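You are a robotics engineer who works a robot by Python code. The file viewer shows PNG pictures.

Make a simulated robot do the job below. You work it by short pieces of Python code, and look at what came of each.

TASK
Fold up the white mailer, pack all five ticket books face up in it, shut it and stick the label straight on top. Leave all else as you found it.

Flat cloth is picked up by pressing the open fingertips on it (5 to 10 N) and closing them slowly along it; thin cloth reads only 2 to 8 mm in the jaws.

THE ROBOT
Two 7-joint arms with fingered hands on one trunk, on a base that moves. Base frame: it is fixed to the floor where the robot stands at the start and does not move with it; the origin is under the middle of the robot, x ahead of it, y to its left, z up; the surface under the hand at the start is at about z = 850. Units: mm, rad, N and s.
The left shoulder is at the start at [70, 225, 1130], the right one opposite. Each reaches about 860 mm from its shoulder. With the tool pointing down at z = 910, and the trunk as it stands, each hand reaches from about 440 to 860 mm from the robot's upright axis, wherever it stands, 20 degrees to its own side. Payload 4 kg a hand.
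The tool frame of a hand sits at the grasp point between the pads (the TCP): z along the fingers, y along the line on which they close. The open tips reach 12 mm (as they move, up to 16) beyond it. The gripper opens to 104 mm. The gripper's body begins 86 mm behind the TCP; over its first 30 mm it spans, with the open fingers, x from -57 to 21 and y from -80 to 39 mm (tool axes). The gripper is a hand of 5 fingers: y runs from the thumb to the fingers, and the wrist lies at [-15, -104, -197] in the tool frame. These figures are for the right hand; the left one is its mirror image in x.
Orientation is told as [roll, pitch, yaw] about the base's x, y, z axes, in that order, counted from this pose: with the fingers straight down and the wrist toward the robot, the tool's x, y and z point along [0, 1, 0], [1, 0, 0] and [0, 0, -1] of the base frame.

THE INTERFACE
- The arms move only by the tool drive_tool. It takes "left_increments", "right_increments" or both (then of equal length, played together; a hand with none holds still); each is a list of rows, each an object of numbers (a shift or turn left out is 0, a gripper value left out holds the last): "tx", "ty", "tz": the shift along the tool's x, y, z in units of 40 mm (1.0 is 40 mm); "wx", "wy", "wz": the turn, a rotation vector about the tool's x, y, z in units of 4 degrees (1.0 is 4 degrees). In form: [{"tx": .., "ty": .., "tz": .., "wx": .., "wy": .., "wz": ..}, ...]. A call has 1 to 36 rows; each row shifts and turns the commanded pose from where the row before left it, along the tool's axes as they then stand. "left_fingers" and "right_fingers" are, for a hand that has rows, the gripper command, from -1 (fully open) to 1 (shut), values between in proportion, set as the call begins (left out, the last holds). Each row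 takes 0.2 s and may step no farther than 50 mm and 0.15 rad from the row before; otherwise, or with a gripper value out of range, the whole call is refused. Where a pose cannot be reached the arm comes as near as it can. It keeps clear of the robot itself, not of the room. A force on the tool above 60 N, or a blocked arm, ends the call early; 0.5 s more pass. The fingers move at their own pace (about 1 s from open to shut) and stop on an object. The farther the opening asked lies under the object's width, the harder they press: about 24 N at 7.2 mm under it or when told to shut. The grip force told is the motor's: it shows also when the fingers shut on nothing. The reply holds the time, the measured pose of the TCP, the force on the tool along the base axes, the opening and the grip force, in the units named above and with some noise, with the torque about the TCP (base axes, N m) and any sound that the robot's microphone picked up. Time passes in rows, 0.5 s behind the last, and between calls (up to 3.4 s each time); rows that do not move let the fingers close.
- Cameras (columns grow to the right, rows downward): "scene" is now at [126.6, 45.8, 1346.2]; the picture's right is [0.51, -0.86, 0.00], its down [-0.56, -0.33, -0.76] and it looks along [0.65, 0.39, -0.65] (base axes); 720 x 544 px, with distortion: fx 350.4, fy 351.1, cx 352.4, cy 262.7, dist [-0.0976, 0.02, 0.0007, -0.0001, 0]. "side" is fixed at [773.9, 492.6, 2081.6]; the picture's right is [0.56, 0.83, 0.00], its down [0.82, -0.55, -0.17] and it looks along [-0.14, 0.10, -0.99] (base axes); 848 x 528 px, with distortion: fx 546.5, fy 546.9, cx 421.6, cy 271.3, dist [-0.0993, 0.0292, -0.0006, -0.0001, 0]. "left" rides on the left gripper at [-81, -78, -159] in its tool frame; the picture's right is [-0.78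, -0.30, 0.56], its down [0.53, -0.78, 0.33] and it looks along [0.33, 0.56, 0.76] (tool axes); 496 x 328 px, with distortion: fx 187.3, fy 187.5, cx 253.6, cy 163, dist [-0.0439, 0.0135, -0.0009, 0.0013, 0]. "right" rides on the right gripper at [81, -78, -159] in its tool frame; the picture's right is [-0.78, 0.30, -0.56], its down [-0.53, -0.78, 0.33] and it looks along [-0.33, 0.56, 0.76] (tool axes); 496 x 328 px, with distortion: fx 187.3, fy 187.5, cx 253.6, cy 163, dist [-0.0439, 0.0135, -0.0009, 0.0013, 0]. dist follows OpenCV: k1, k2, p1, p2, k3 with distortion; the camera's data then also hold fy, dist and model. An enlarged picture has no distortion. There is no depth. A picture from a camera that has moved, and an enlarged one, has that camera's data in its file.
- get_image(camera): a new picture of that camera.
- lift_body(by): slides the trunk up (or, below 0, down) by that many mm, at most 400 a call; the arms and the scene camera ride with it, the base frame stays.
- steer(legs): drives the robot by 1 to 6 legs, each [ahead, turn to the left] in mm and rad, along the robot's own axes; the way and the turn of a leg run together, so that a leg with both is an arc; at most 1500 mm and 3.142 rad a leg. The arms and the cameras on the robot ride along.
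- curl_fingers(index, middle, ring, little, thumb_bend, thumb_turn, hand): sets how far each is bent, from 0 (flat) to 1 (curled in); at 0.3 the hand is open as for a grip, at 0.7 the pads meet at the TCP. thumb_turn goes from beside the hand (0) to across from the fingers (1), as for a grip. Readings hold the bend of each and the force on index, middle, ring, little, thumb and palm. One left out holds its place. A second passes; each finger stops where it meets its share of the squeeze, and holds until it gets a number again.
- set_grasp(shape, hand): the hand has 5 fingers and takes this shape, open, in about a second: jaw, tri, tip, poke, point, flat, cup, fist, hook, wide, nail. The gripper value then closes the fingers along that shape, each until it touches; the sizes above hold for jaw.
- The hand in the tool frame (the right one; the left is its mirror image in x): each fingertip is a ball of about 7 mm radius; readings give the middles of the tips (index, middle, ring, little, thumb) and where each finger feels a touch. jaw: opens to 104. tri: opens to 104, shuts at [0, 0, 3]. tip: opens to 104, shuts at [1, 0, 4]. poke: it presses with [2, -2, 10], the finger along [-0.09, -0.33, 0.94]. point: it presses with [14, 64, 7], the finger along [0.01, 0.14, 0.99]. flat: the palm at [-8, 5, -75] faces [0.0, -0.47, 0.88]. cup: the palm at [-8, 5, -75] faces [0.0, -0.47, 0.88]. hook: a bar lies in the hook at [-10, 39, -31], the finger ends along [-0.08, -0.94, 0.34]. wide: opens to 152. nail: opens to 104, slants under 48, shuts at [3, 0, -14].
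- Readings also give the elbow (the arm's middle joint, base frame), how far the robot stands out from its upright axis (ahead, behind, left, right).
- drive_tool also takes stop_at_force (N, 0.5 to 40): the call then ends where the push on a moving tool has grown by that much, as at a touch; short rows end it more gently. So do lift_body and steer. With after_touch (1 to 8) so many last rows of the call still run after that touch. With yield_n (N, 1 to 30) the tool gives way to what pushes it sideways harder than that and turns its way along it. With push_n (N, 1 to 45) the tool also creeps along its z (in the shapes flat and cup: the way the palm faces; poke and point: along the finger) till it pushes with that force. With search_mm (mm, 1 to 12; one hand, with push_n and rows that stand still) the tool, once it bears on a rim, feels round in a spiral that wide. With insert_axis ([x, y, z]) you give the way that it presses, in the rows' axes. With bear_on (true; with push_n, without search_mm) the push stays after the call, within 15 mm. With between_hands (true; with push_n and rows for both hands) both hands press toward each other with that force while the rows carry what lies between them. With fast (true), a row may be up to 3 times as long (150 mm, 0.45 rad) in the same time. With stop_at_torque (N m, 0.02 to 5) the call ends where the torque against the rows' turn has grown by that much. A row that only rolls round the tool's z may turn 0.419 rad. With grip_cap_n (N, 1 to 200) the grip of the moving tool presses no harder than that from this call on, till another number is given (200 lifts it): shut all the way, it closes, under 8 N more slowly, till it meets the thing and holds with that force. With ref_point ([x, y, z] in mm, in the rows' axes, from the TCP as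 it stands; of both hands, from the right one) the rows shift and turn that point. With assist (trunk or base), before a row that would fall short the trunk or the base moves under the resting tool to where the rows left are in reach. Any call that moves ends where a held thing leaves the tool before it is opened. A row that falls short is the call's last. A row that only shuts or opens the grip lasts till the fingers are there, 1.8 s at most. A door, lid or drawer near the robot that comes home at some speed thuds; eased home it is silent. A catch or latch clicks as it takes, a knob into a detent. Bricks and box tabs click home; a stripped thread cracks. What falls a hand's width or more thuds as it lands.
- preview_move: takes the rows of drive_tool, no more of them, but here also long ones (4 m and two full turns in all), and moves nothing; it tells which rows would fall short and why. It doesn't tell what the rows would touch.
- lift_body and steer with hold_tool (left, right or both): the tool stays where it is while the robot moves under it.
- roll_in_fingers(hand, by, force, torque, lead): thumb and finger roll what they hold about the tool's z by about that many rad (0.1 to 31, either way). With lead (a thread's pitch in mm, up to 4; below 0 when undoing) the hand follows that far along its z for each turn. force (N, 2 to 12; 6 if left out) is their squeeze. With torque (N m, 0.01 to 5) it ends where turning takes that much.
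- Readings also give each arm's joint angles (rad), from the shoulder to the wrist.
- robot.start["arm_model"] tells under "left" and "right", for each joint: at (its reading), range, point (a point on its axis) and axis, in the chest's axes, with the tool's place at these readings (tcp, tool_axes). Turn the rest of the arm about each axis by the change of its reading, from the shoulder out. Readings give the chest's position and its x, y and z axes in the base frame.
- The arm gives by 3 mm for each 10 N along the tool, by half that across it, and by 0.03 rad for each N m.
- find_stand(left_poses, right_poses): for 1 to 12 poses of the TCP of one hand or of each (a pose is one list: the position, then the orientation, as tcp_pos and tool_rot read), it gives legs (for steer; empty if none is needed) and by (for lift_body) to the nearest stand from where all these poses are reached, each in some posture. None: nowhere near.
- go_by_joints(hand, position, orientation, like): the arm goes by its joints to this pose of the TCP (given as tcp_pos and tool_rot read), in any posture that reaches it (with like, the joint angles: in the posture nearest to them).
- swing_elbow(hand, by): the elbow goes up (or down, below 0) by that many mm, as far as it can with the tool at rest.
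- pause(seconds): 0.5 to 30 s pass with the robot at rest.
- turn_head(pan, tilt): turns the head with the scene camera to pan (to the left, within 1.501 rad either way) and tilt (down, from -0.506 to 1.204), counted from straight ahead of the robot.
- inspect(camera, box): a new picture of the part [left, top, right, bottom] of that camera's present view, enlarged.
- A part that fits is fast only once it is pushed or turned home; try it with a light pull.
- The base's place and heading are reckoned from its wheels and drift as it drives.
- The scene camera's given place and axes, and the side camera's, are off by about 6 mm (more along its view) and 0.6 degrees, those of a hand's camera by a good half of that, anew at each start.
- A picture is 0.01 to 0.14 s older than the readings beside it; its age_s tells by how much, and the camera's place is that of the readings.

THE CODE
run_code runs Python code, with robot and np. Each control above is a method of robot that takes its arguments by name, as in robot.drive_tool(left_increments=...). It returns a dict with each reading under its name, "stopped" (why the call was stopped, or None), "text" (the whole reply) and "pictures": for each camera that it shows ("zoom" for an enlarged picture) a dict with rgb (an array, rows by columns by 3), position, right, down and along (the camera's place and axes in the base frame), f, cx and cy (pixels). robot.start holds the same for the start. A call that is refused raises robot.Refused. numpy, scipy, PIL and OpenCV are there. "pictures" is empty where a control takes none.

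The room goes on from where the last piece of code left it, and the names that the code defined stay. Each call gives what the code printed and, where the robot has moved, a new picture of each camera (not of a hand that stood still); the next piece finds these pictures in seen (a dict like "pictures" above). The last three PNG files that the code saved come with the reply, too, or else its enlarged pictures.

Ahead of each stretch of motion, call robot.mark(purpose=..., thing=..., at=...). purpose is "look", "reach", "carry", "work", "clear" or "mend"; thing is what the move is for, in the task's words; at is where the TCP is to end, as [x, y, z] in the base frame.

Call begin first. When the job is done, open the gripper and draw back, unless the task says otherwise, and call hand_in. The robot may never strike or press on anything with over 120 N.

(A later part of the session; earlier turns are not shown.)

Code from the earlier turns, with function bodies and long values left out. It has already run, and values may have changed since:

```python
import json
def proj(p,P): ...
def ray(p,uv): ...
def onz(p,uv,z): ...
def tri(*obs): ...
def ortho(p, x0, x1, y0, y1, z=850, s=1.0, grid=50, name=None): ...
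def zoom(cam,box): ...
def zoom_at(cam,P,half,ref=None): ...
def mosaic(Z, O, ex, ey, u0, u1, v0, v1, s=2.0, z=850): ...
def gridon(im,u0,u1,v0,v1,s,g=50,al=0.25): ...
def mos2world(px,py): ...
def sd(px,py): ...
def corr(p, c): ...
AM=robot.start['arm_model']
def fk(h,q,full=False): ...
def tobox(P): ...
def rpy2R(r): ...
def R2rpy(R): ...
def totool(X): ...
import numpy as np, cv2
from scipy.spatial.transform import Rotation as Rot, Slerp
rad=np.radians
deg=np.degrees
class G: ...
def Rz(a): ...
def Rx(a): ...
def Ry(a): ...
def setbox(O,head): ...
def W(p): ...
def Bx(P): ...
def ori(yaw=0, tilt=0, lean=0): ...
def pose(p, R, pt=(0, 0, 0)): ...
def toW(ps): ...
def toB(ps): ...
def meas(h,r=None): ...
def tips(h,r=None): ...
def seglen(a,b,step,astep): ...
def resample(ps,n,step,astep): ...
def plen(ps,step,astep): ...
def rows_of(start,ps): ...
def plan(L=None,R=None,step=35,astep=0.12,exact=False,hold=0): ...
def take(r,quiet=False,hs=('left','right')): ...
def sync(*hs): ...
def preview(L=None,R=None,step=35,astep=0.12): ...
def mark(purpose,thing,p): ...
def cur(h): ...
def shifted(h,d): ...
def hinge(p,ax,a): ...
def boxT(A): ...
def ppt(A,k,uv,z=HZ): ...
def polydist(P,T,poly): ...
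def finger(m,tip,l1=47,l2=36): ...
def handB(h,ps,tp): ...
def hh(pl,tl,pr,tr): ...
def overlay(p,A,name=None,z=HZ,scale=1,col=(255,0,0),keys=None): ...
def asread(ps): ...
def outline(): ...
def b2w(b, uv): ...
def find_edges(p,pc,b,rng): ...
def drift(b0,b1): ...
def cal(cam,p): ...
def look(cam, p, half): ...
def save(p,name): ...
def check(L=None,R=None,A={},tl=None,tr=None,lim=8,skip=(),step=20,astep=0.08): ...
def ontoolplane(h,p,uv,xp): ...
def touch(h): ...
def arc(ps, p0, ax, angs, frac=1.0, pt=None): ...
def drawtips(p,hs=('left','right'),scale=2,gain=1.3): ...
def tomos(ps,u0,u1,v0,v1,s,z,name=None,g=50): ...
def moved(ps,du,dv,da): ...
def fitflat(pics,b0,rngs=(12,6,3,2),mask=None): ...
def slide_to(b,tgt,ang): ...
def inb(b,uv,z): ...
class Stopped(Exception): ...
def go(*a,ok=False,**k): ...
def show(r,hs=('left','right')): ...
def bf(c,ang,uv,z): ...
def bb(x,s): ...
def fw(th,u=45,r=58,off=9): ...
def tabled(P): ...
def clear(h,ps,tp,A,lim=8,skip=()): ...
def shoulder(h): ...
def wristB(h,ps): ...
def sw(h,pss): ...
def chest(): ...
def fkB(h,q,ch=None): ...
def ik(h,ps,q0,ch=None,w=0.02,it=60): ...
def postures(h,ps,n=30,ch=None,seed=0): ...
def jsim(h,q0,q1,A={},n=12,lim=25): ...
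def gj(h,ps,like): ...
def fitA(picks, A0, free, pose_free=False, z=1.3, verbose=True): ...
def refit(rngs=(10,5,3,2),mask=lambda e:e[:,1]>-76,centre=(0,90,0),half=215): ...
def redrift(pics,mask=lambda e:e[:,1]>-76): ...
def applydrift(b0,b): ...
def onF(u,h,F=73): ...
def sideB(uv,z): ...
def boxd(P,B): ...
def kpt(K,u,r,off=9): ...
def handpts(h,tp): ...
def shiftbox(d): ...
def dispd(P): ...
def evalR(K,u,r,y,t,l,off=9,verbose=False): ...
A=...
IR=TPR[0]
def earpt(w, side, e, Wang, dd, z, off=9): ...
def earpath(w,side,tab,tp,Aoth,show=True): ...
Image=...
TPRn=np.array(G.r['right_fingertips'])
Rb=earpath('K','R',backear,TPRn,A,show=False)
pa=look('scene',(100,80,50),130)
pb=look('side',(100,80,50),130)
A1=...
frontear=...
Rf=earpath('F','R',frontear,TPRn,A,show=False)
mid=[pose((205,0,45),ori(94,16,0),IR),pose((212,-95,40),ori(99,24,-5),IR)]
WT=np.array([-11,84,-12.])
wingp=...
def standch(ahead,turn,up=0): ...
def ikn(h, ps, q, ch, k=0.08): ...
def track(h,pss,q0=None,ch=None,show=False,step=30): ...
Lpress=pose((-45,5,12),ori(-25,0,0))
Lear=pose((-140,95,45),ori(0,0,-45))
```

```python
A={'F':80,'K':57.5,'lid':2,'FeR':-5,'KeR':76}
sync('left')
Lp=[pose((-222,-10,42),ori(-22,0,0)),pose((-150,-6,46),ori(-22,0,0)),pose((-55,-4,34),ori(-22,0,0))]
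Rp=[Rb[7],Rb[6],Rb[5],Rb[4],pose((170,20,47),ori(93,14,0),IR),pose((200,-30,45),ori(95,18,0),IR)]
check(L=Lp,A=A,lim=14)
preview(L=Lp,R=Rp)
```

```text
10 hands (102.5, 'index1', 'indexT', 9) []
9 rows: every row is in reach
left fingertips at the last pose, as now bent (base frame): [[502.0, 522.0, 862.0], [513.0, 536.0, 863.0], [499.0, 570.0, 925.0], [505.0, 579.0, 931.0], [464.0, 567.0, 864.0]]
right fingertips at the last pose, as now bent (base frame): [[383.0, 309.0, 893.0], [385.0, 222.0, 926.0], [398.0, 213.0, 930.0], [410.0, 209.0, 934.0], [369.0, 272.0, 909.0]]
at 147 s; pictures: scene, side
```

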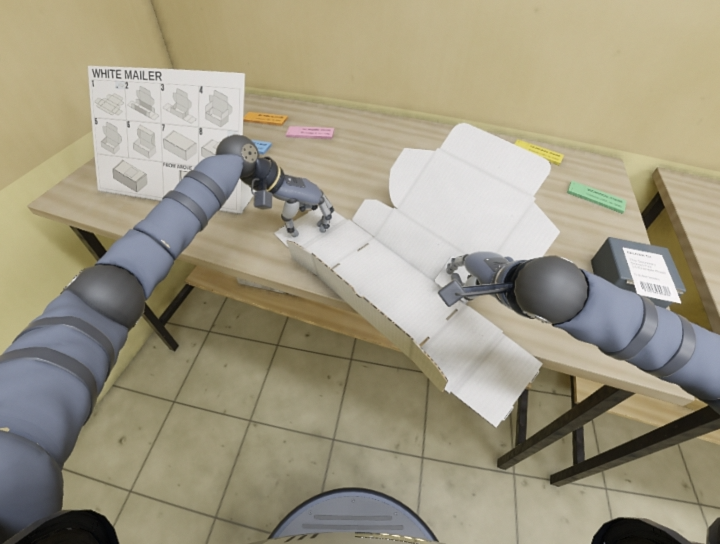

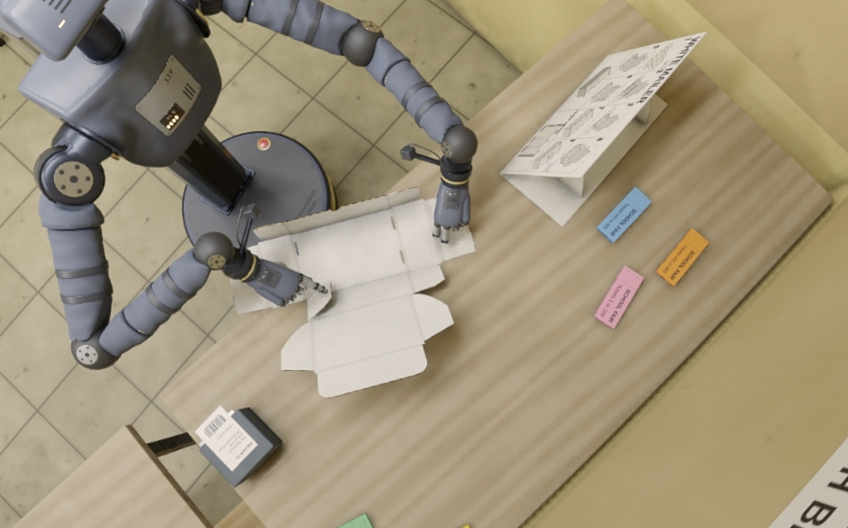

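```python
import re
def resync(h):
    # the commanded position, read from a preview of one still row
    r=robot.preview_move(**{h+'_increments':[{'tx':0}]});l=[l for l in r['text'].split('\n') if l.startswith(h+' fingertips')][0]
    T=np.array(json.loads(l[l.index('[['):]));P,Rm=meas(h,G.r);tp=np.array(G.r[h+'_fingertips'])
    d=(T-(P+tp@Rm.T)).mean(0);G.cmd[h]=(P+d,Rm);print(h,'aim - reading',(d@G.B).round(1));return d
mark('clear','mailer: right back ear',Rp[-1][0])
r=go(R=Rp,step=25)
resync('left')
pb=look('side',(100,30,50),130);overlay(pb,A,'b.png')
```

```text
t 149.3 stopped: None
right tcp [260.35  -9.63  23.8 ] F [0.91 0.42 0.6 ] ff [0.1, 0.1, 0.1, 0.1, 0.1, 0.0] gap 0.0 err [-0.29  0.4   0.78]
left aim - reading [ -1.6  -2.  -18.3]
at 149 s; pictures: scene, right, side, b.png
```

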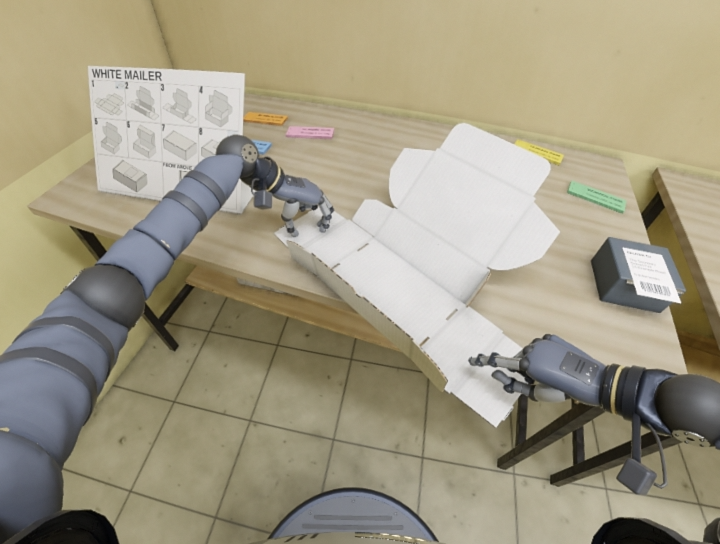

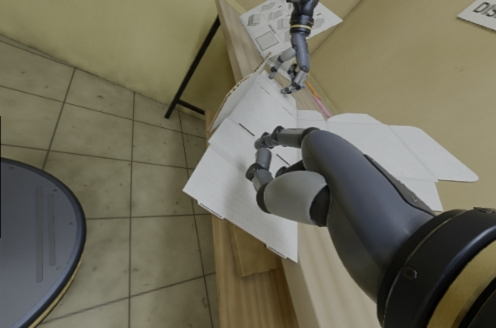

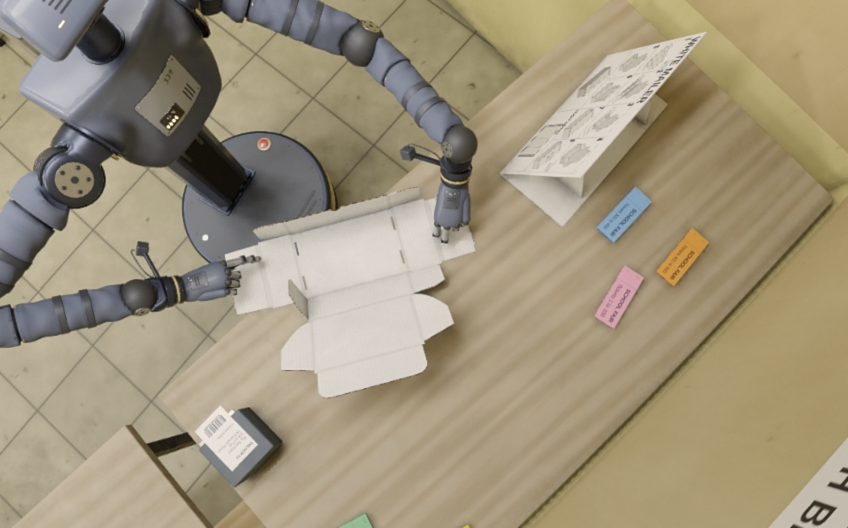

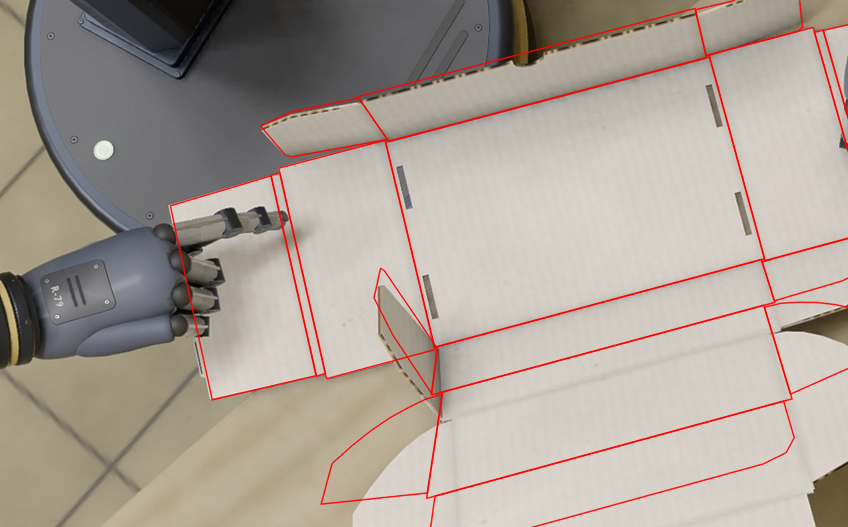

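```python
pa=look('scene',(100,80,50),130)
A1,d=fitA([(pb,'KeR',(191,85),(381,286)),(pb,'KeR',(191,136.7),(379,333)),(pb,'KeR',(118.3,152),(441,420))],{**A,'K':43},['K','KeR'])
A=A1;overlay(pa,A,'a.png')
def Lear(K,lean=-45,u=-165,h=48,e=0):
    Rm=Rx(K-90)@ori(0,0,lean);return (np.array([u,77+h*np.cos(rad(K)),1.3+h*np.sin(rad(K))]),Rm)
print(Lear(43)[1].round(2),Lear(90)[1].round(2),wristB('left',Lear(43)))
Lk=[Lpress,Lear(43),Lear(90)]
Rk=[Rf[0],Rf[3],Rf[-1],wingp[0],wingp[3],wingp[4],wingp[6],pose((118,-11,30),ori(90,0,0))]
r=robot.find_stand(left_poses=[asread(p) for p in Lk],right_poses=[asread(p) for p in Rk]);print(r['text'] if r else r)
```

```text
{'K': 41.2, 'KeR': 75.6} pose [0 0 0] res mm [0.9 1.4 1.6]
[[-0.71  0.    0.71]
 [-0.52  0.68 -0.52]
 [-0.48 -0.73 -0.48]] [[-0.71  0.    0.71]
 [ 0.    1.    0.  ]
 [-0.71  0.   -0.71]] [-314.91  135.3   197.87]
legs: [[0.0, -0.464], [167.7, 0.0], [0.0, -0.583]]
by: 100.0
at 149 s; pictures: scene, side, a.png
```

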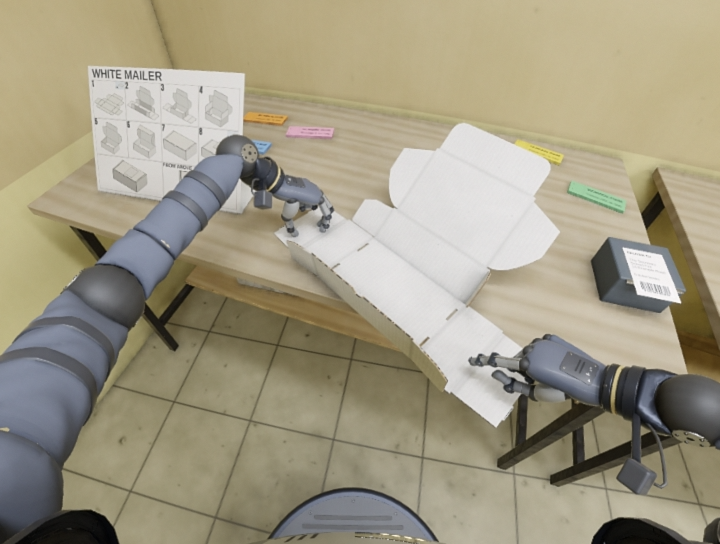

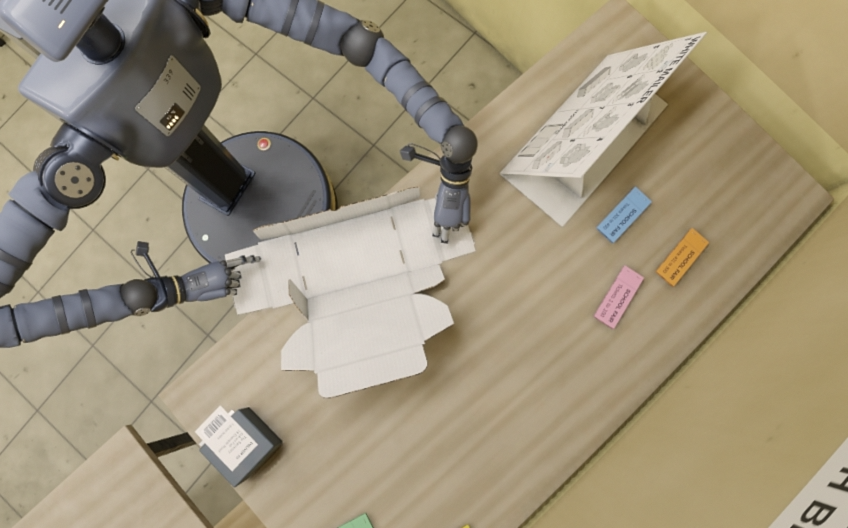

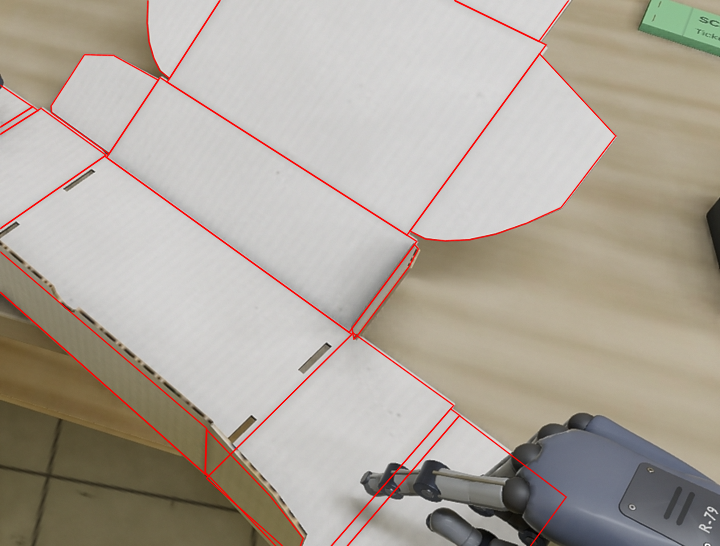

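```python
def Lwall(F,u=-62,h=54): return pose((u,-77-h*np.cos(rad(F)),1.3+h*np.sin(rad(F))),ori(0,90-F,0))
Lp=[pose((-220,-10,45),ori(-22,0,0)),pose((-165,-30,92),ori(-15,3,0)),pose((-100,-70,104),ori(-6,7,0)),Lwall(80,h=100)]
check(L=Lp,A=A,lim=16);check(L=Lp+[Lwall(80)],A=A,lim=12)
preview(L=Lp)
o,q=track('left',Lp);print(o,q.round(2))
ch=standch(0,-0.47);o,q=track('left',[Lp[-1],Lwall(80),Lwall(86)],q0=q,ch=ch,show=True)
```

```text
13 hands (250.9, 'indexT', 'indexT', 12) [(('left', 'indexT', 'rL'), (1.3, 0)), (('left', 'indexT', 'iL'), (1.4, 0)), (('left', 'indexT', 'oL'), (2.5, 0)), (('left', 'thumbT', 'iL'), (3.0, 0)), (('left', 'th2', 'iL'), (3.0, 0)), (('left', 'middleT', 'iL'), (3.2, 0)), (('left', 'indexT', 'table'), (3.3, 0)), (('left', 'th2', 'F'), (11.8, 9))]
15 hands (242.9, 'index2', 'indexT', 14) [(('left', 'indexT', 'rL'), (1.8, 0)), (('left', 'indexT', 'iL'), (1.9, 0)), (('left', 'indexT', 'oL'), (3.0, 0)), (('left', 'thumbT', 'iL'), (3.6, 0)), (('left', 'th2', 'iL'), (3.6, 0)), (('left', 'middleT', 'iL'), (3.7, 0)), (('left', 'indexT', 'table'), (3.8, 0)), (('left', 'ring1', 'F'), (10.3, 14))]
8 rows: every row is in reach
left fingertips at the last pose, as now bent (base frame): [[428.0, 563.0, 951.0], [434.0, 580.0, 952.0], [398.0, 609.0, 1008.0], [399.0, 621.0, 1013.0], [377.0, 590.0, 944.0]]
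[(0, 2, 0.8), (0, 6, 0.97), (0, 4, 0.64), (0, 4, 0.41)] [ 1.13  0.78 -1.21  2.1   0.95 -1.02  0.52]
[-62. -94. 100.] [ 0.61  1.56 -0.8   2.45  0.84 -0.81  0.84] (0, 4, 0.06) elb [-226. -501.  315.]
[-62. -86.  54.] [ 0.48  1.48 -0.82  2.39  0.65 -0.77  0.88] (0, 4, 0.12) elb [-227. -489.  288.]
[-62. -81.  55.] [ 0.61  1.39 -0.86  2.35  0.84 -0.93  0.74] (0, 4, 0.17) elb [-229. -468.  269.]
at 149 s; pictures: scene, side
```

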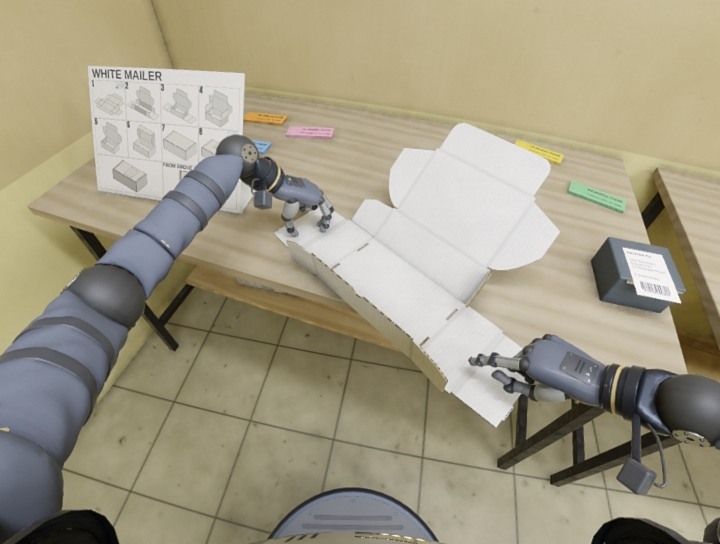

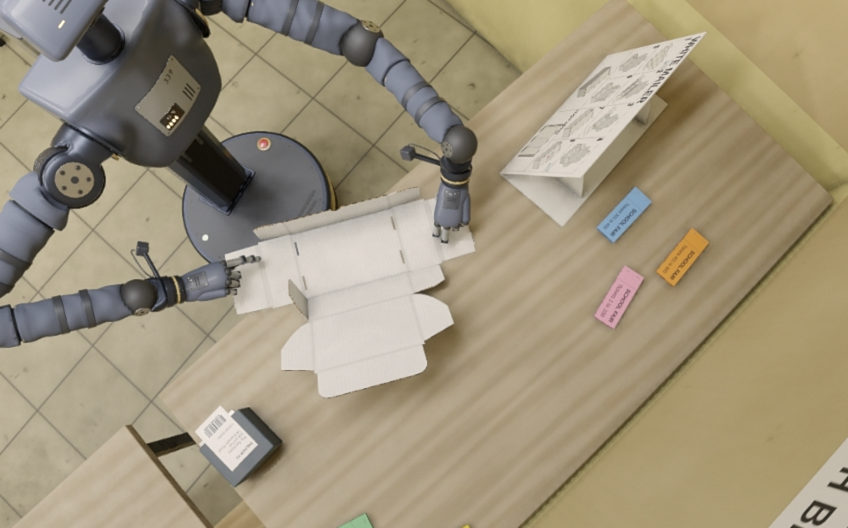

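```python
wingp=[pose((u,-30,z),ori(90,t,0),WT) for u,z,t in [(290,-12,48),(258,-10,48),(250,50,42),(215,105,30),(160,135,15),(100,140,5),(60,110,0)]]
flap=[pose((215,150,85),ori(78,40,0),IR),pose((160,205,88),ori(75,45,0),IR),pose((160,145,152),ori(75,45,0),IR),pose((230,120,140),ori(80,45,0),IR)]
for a_,t_,u_ in [(-50,-0.2,0),(-50,-0.3,0),(-70,-0.2,0),(-70,-0.3,0),(-90,-0.25,0),(-90,-0.1,0)]:
    ch=standch(a_,t_,u_)
    o,q=track('right',mid[1:]+Rf+Rf[-2:3:-1]+flap+[pose((320,-20,40),ori(90,45,0),IR)]+wingp+[pose((118,-11,30),ori(90,0,0))],ch=ch)
    o2,q=track('left',[Lp[-1],Lwall(80),Lwall(86)],q0=[1.13,.78,-1.21,2.1,.95,-1.02,.52],ch=ch)
    print((a_,t_,u_),max(x[0] for x in o),[(i,)+x[1:] for i,x in enumerate(o) if x[2]<0.25],'L',o2)
```

```text
(-50, -0.2, 0) 0 [(0, 4, 0.15), (1, 4, 0.13), (2, 4, 0.2), (22, 4, 0.15), (23, 4, 0.11)] L [(0, 4, 0.43), (0, 4, 0.48), (0, 4, 0.55)]
(-50, -0.3, 0) 0 [(0, 4, 0.22), (1, 4, 0.19), (22, 4, 0.21), (23, 4, 0.19)] L [(0, 4, 0.35), (0, 4, 0.4), (0, 4, 0.47)]
(-70, -0.2, 0) 0 [(0, 4, 0.21), (1, 4, 0.18), (22, 4, 0.2), (23, 4, 0.18)] L [(0, 4, 0.5), (0, 4, 0.56), (0, 4, 0.63)]
(-70, -0.3, 0) 0 [] L [(0, 4, 0.42), (0, 4, 0.48), (0, 4, 0.54)]
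(-90, -0.25, 0) 0 [] L [(0, 4, 0.54), (0, 4, 0.59), (0, 4, 0.66)]
(-90, -0.1, 0) 0 [(0, 4, 0.2), (1, 4, 0.17), (22, 4, 0.2), (23, 4, 0.17)] L [(0, 4, 0.67), (0, 4, 0.73), (0, 4, 0.8)]
at 149 s; pictures: none, as the robot has not moved
```

```python
mark('reach','mailer: front wall',Lwall(80)[0])
r=go(L=Lp,step=35)
r=take(robot.steer(legs=[[-70,-0.3]],hold_tool='both'));sync()
print(r['robot x, y, heading'],r['left_joint angles'],r['right_joint angles'])
pa=look('scene',(40,-20,40),220);overlay(pa,A,'a.png')
pb=look('side',(40,0,40),220);im=drawtips(pb,scale=1,gain=1);Image.fromarray(im).save('b.png')
```

```text
t 151.3 stopped: None
left tcp [-61.32 -94.99 100.4 ] F [0.6 0.1 1.2] ff [0.0, 0.0, 0.0, 0.0, 0.1, 0.0] gap 42.9 err [ 0.68 -0.63  0.62]
t 154.7 stopped: None
left tcp [-61.51 -94.11 101.1 ] F [-0.03 -0.54 -0.1 ] ff [0.0, 0.0, 0.0, 0.1, 0.1, 0.0] gap 42.9 err [0.49 0.26 1.32]
right tcp [258.43  -6.8   21.1 ] F [-0.83  0.56  0.5 ] ff [0.1, 0.0, 0.0, 0.0, 0.0, 0.0] gap 0.0 err [-2.21  3.24 -1.92]
[-81.3, 293.1, 0.169] [0.693, 0.981, -0.649, 2.105, 0.96, -1.129, 0.375] [0.723, 1.056, -1.045, 2.061, 1.475, -0.628, -0.433]
at 155 s; pictures: scene, right, left, side, a.png, b.png
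```

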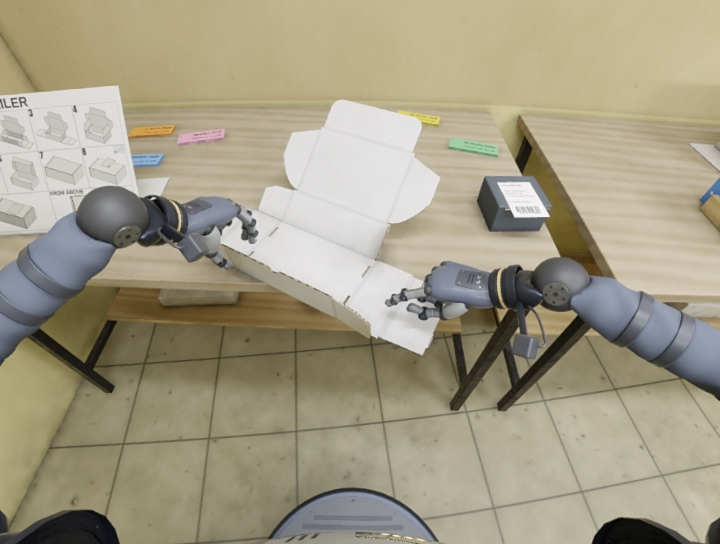

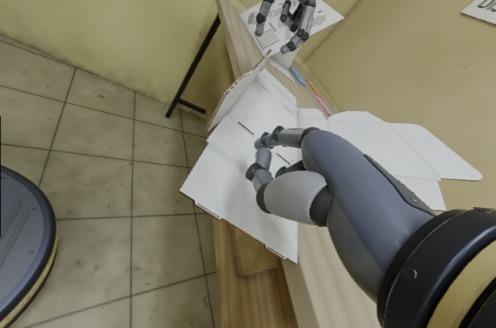

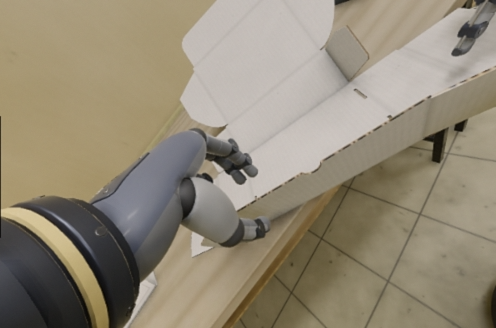

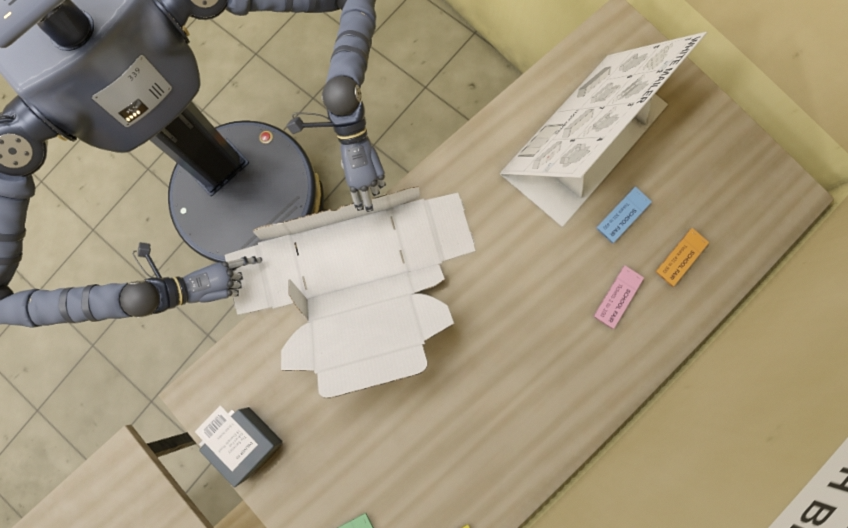

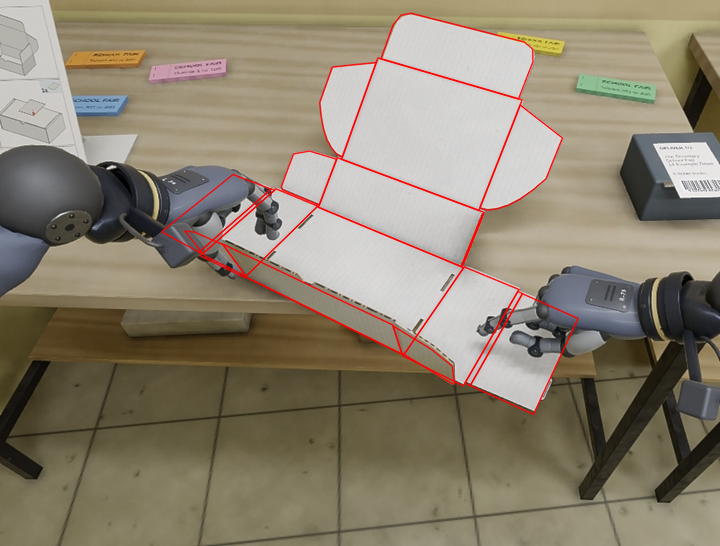

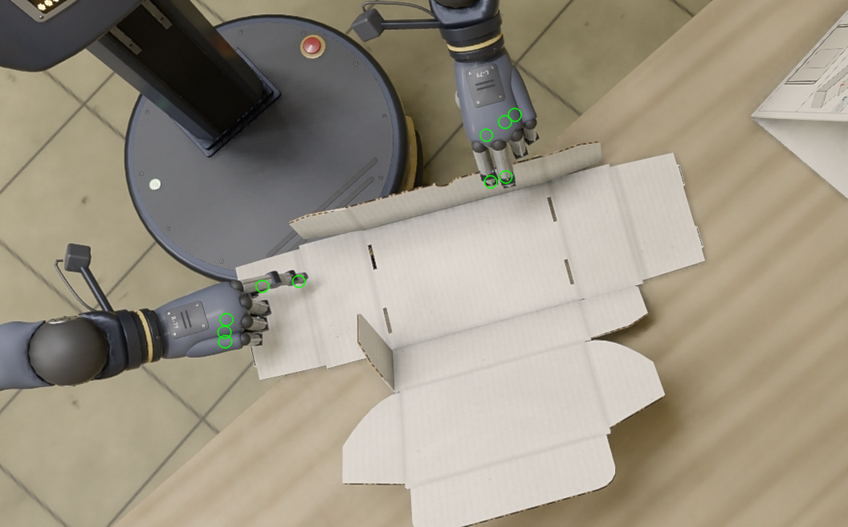

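```python
resync('right');resync('left')
TPRn=np.array(G.r['right_fingertips']);print(TPRn[0])
Rapp=[pose((215,-70,44),ori(97,20,-3),TPRn[0]),pose((208,-104,40),ori(98,24,-8),TPRn[0])]
check(L=[Lwall(80)],R=Rapp,A=A,lim=9)
mark('reach','mailer: front wall',Lwall(80)[0])
r=go(L=[Lwall(80)],R=Rapp,step=20)
r=take(robot.drive_tool(left_increments=[{'tx':0}],left_fingers=1,grip_cap_n=200),hs=('left',))
print(touch('left'),r['left_fingertips'],r['left_gripper_force'])
```

```text
right aim - reading [ 1.1 -3.   2.5]
left aim - reading [0.1 0.6 0.6]
[13.6 62.4  0.5]
4 hands (237.2, 'cam', 'indexT', 3) [(('left', 'ring2', 'F'), (7.4, 3))]
t 156.7 stopped: None
left tcp [-62.3  -85.92  53.8 ] F [ 0.13 -0.06 -0.2 ] ff [0.1, 0.0, 0.1, 0.0, 0.0, 0.0] gap 42.9 err [-0.3   0.45 -0.68]
right tcp [262.99 -81.53  17.7 ] F [ 0.54 -0.03  0.2 ] ff [0.1, 0.0, 0.0, 0.0, 0.0, 0.0] gap 0.0 err [-0.56  1.13  0.9 ]
t 158.6 stopped: None
left tcp [-62.2  -85.89  53.8 ] F [1.29 0.55 0.1 ] ff [6.1, 6.3, 0.0, 0.1, 12.6, 0.1] gap 0.1 err [-0.2   0.48 -0.68]
['left_touch: [[-7.8, 2.2, 3.7], [9.2, 2.4, 4.2], -, -, [0.3, -1.6, 2.0]]'] [[-8.7, 5.7, 3.9], [8.6, 6.4, 4.2], [25.4, -6.9, -57.1], [36.1, -8.3, -63.3], [0.0, -6.6, 3.6]] 24.2
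at 159 s; pictures: scene, right, left, side
```

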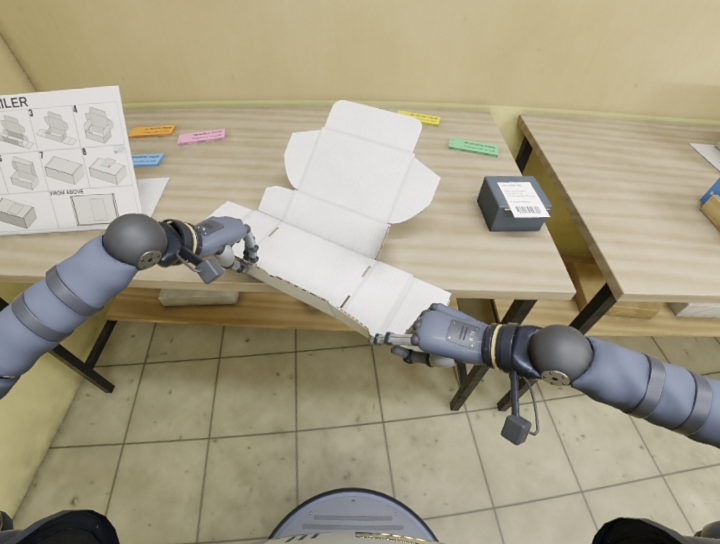

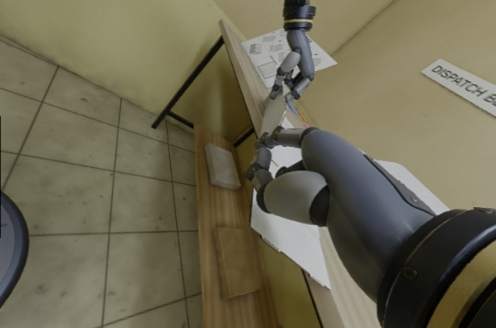

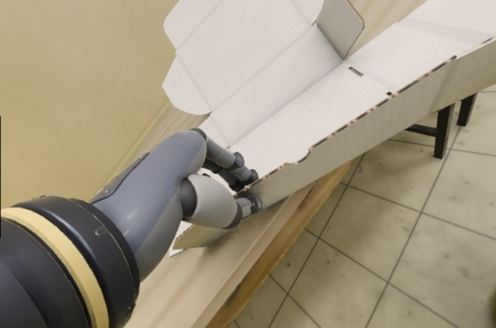

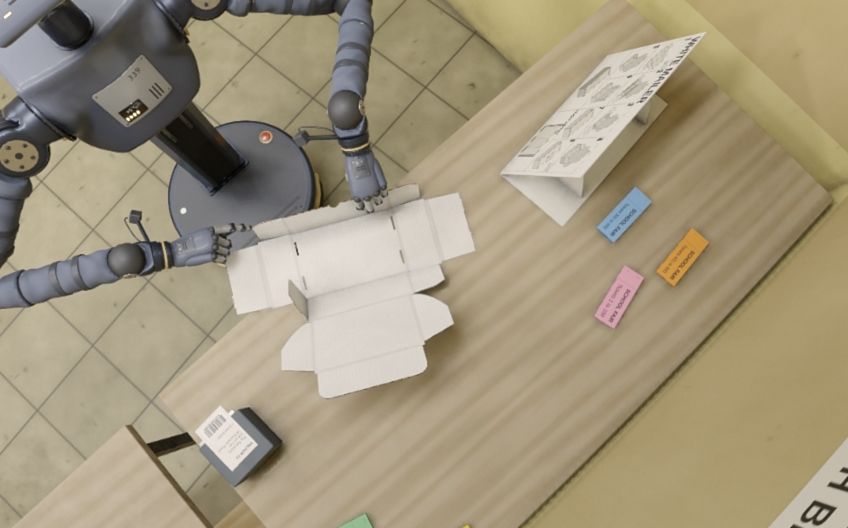

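```python
pa=look('scene',(40,-50,40),150);overlay(pa,A,'a.png')
pb=look('side',(10,-40,40),170);overlay(pb,A,'b.png')
pl=cal('left',seen['left']);overlay(pl,A,'c.png',scale=2)
```

```text
at 159 s; pictures: a.png, b.png, c.png
```

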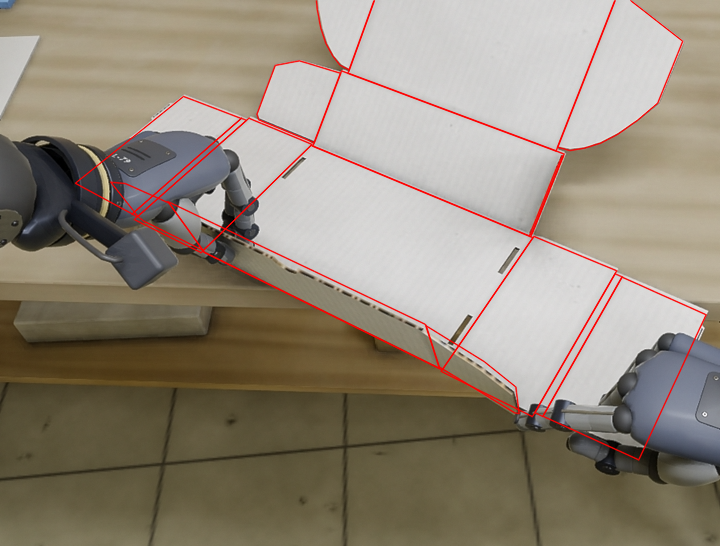

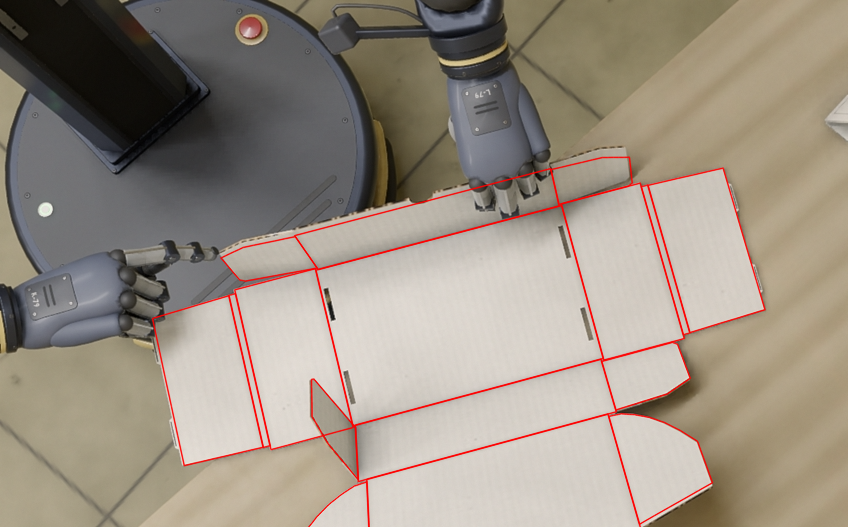

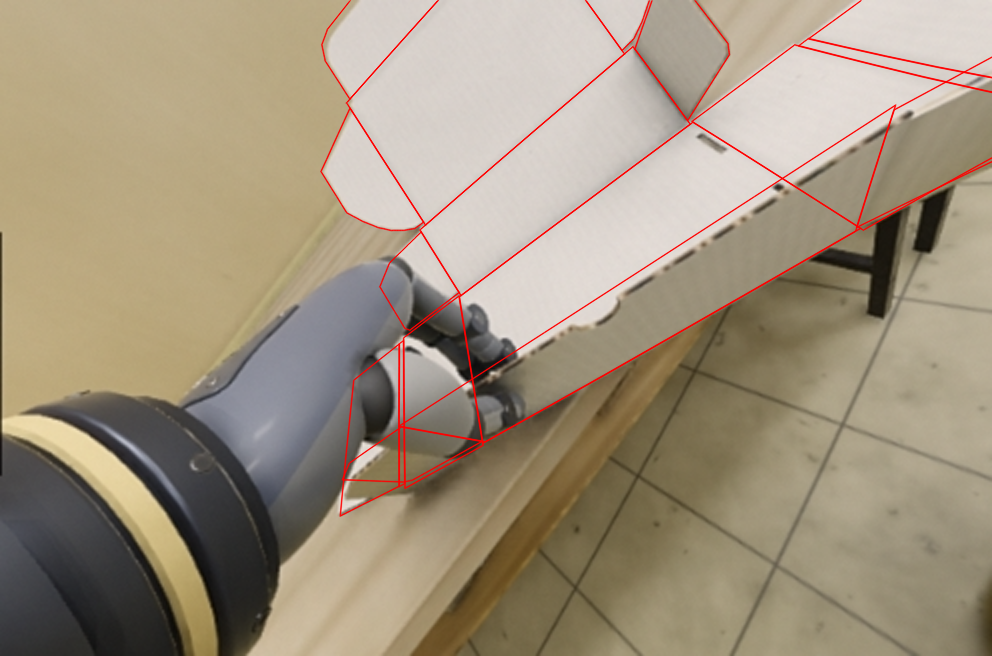

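```python
mark('work','mailer: front wall',Lwall(88)[0])
rows=[{'tx':0}]*2+[{'ty':2.2/40,'wx':1.5/4*1}]*4+[{'tx':0}]*2
# sign check of the turn: tilt must go from 10 to 4
Rm=cur('left')[1]@Rot.from_rotvec([rad(6),0,0]).as_matrix();print(Rm[:,2].round(3),ori(0,4,0)[:,2].round(3))
if abs(Rm[1,2]-ori(0,4,0)[1,2])>0.05: rows=[{'tx':0}]*2+[{'ty':2.2/40,'wx':-1.5/4}]*4+[{'tx':0}]*2
r=take(robot.drive_tool(left_increments=rows,push_n=12,bear_on=True),hs=('left',))
print(touch('left'),r['left_fingertips'],cur('left')[1].round(2))
pa=look('scene',(40,-50,40),150);pb=look('side',(10,-40,40),170)
A2={**A,'F':85};overlay(pa,A2,'a.png');overlay(pb,A2,'b.png')
```

```text
[ 0.    0.07 -1.  ] [ 0.    0.07 -1.  ]
t 160.4 stopped: None
left tcp [-61.25 -76.9   52.5 ] F [-0.94 -1.59 12.5 ] ff [11.3, 11.9, 0.0, 0.0, 24.5, 0.0] gap 0.8 err [ 0.75  9.47 -1.98]
['left_touch: [[-6.3, 2.0, 3.2], [8.3, 2.3, 2.2], -, -, [0.6, -0.5, 2.6]]'] [[-5.7, 6.2, 3.2], [7.7, 5.9, 3.2], [25.4, -4.2, -67.1], [37.3, -5.6, -70.4], [1.0, -6.1, 1.5]] [[-1.   -0.   -0.  ]
 [-0.    0.98  0.17]
 [-0.    0.17 -0.98]]
at 160 s; pictures: scene, left, side, a.png, b.png
```

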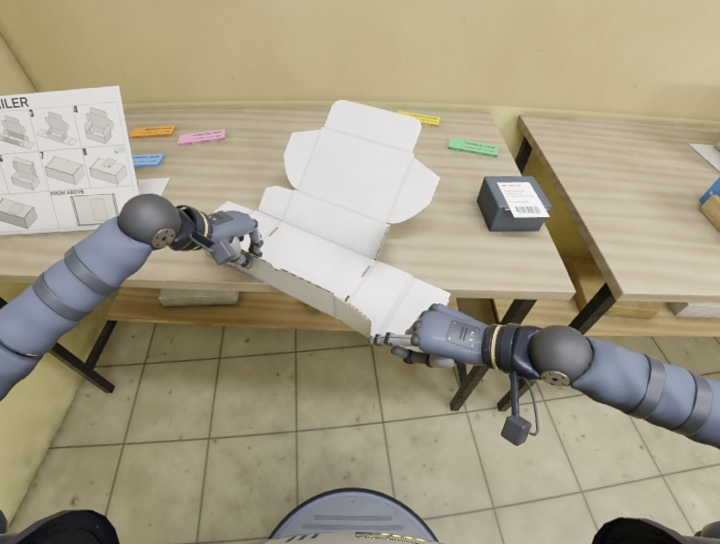

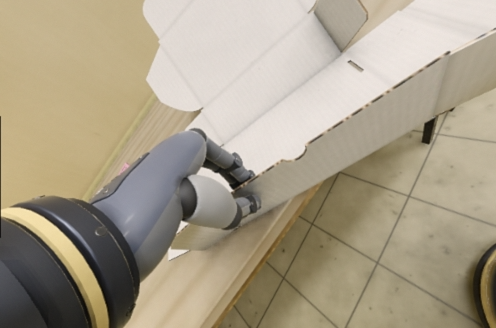

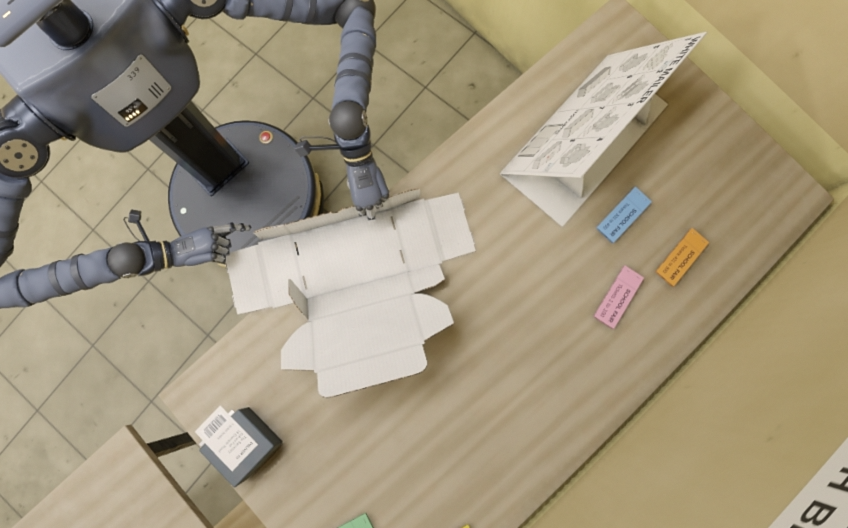

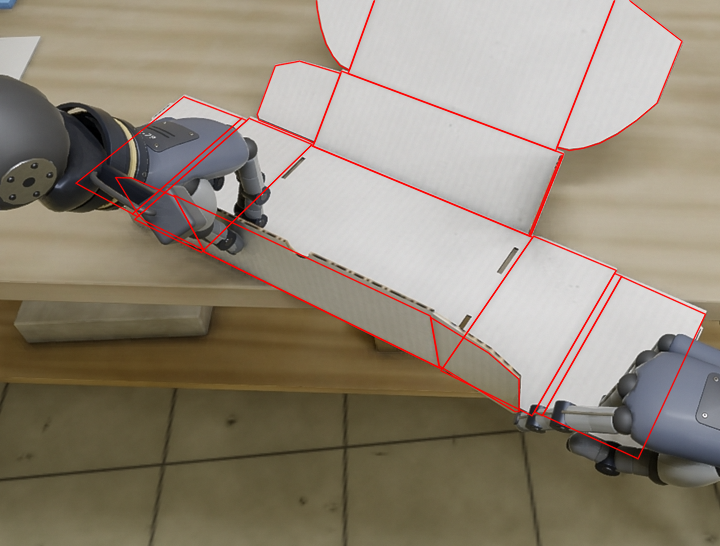

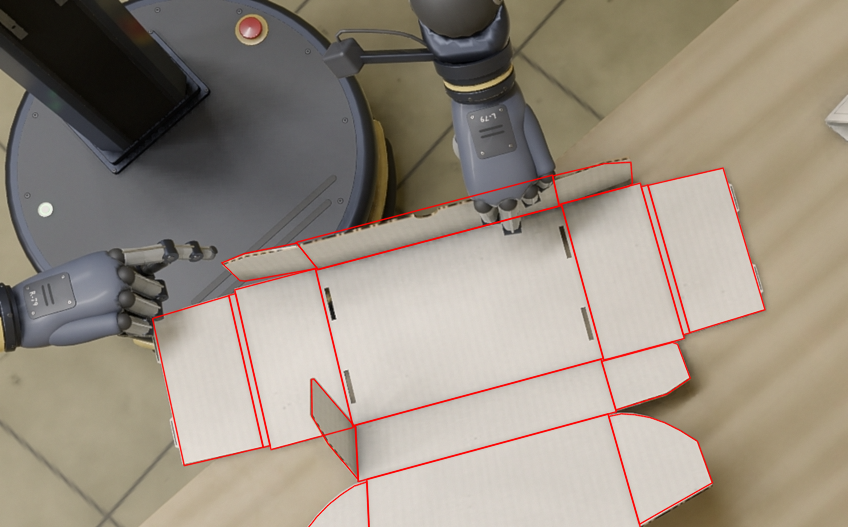

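```python
A={**A,'F':87}
resync('left')
frontear=[(-10,87,61,38,98,24,-8),(8,87,59,38,97,22,-4),(25,87,58,38,96,19,0),(45,87,57,39,94,16,0),(70,87,56,41,92,13,0),(95,87,55,43,92,10,0),(120,87,55,45,94,8,0),(140,87,55,46,97,7,0),(155,87,55,46,100,6,0),(166,87,55,46,102,6,0)]
Rf=earpath('F','R',frontear,TPRn,A)
preview(R=Rf);check(R=Rf,A=A,skip=('FeR',))
```

```text
left aim - reading [-0.3  0.2 -6.3]
-10 [177. -98.  38.] 38 [309] {('index2', 'FeR'): -3.9, ('index1', 'FeR'): 3.9} 279
8 [178. -79.  38.] 37 [328] {('index2', 'FeR'): -1.1, ('index1', 'FeR'): 4.3} 254
25 [175. -62.  38.] 36 [349] {('index2', 'FeR'): 0.9, ('index1', 'FeR'): 6.2} 232
45 [165. -45.  39.] 36 [358] {('index2', 'FeR'): 3.6} 222
70 [146. -29.  41.] 37 [371] {('index2', 'FeR'): 5.8} 215
95 [122. -24.  43.] 39 [388] {('index2', 'FeR'): 6.3} 216
120 [ 98. -27.  45.] 41 [406] {('index2', 'FeR'): 5.8} 224
140 [ 82. -37.  46.] 43 [418] {('index2', 'FeR'): 4.9} 230
155 [ 72. -48.  46.] 43 [426] {('index2', 'FeR'): 3.9} 236
166 [ 67. -58.  46.] 44 [429] {('index2', 'FeR'): 3.2} 240
7 rows: every row is in reach
right fingertips at the last pose, as now bent (base frame): [[398.0, 447.0, 897.0], [413.0, 369.0, 946.0], [427.0, 364.0, 952.0], [439.0, 362.0, 956.0], [390.0, 413.0, 920.0]]
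11 hands (107.6, 'index2', 'indexT', 10) []
at 160 s; pictures: scene, side
```

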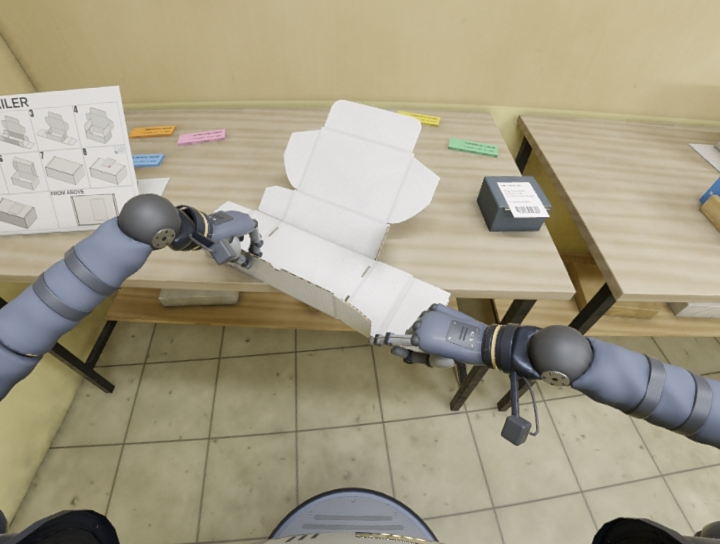

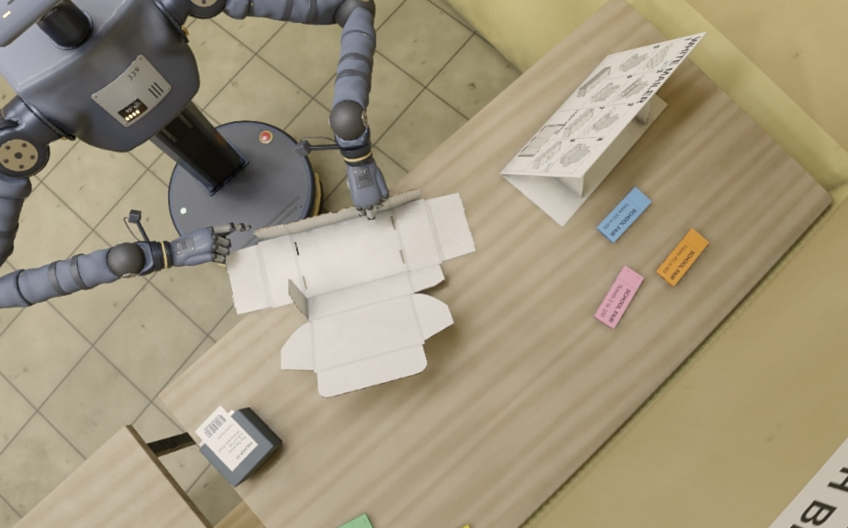

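```python
mark('work','mailer: right front ear',Rf[-1][0])
r=go(R=Rf,step=18)
print(tips('right')[0],touch('right'),r['left_ft_force'])
pb=look('side',(80,-30,40),130);overlay(pb,{**A,'FeR':166},'b.png')
pa=look('scene',(80,-50,40),130);overlay(pa,{**A,'FeR':166},'a.png')
```

```text
t 163.7 stopped: None
right tcp [126.25 -31.26  38.9 ] F [0.28 1.36 0.6 ] ff [1.7, 0.0, 0.0, 0.0, 0.1, 0.0] gap 95.8 err [ 1.29  0.1  -1.07]
[ 67.56 -58.12  46.54] ['right_touch: [[19.0, 67.6, 3.6], -, -, -, -]'] [-0.8, 2.4, 11.0]
at 164 s; pictures: scene, right, side, b.png, a.png
```

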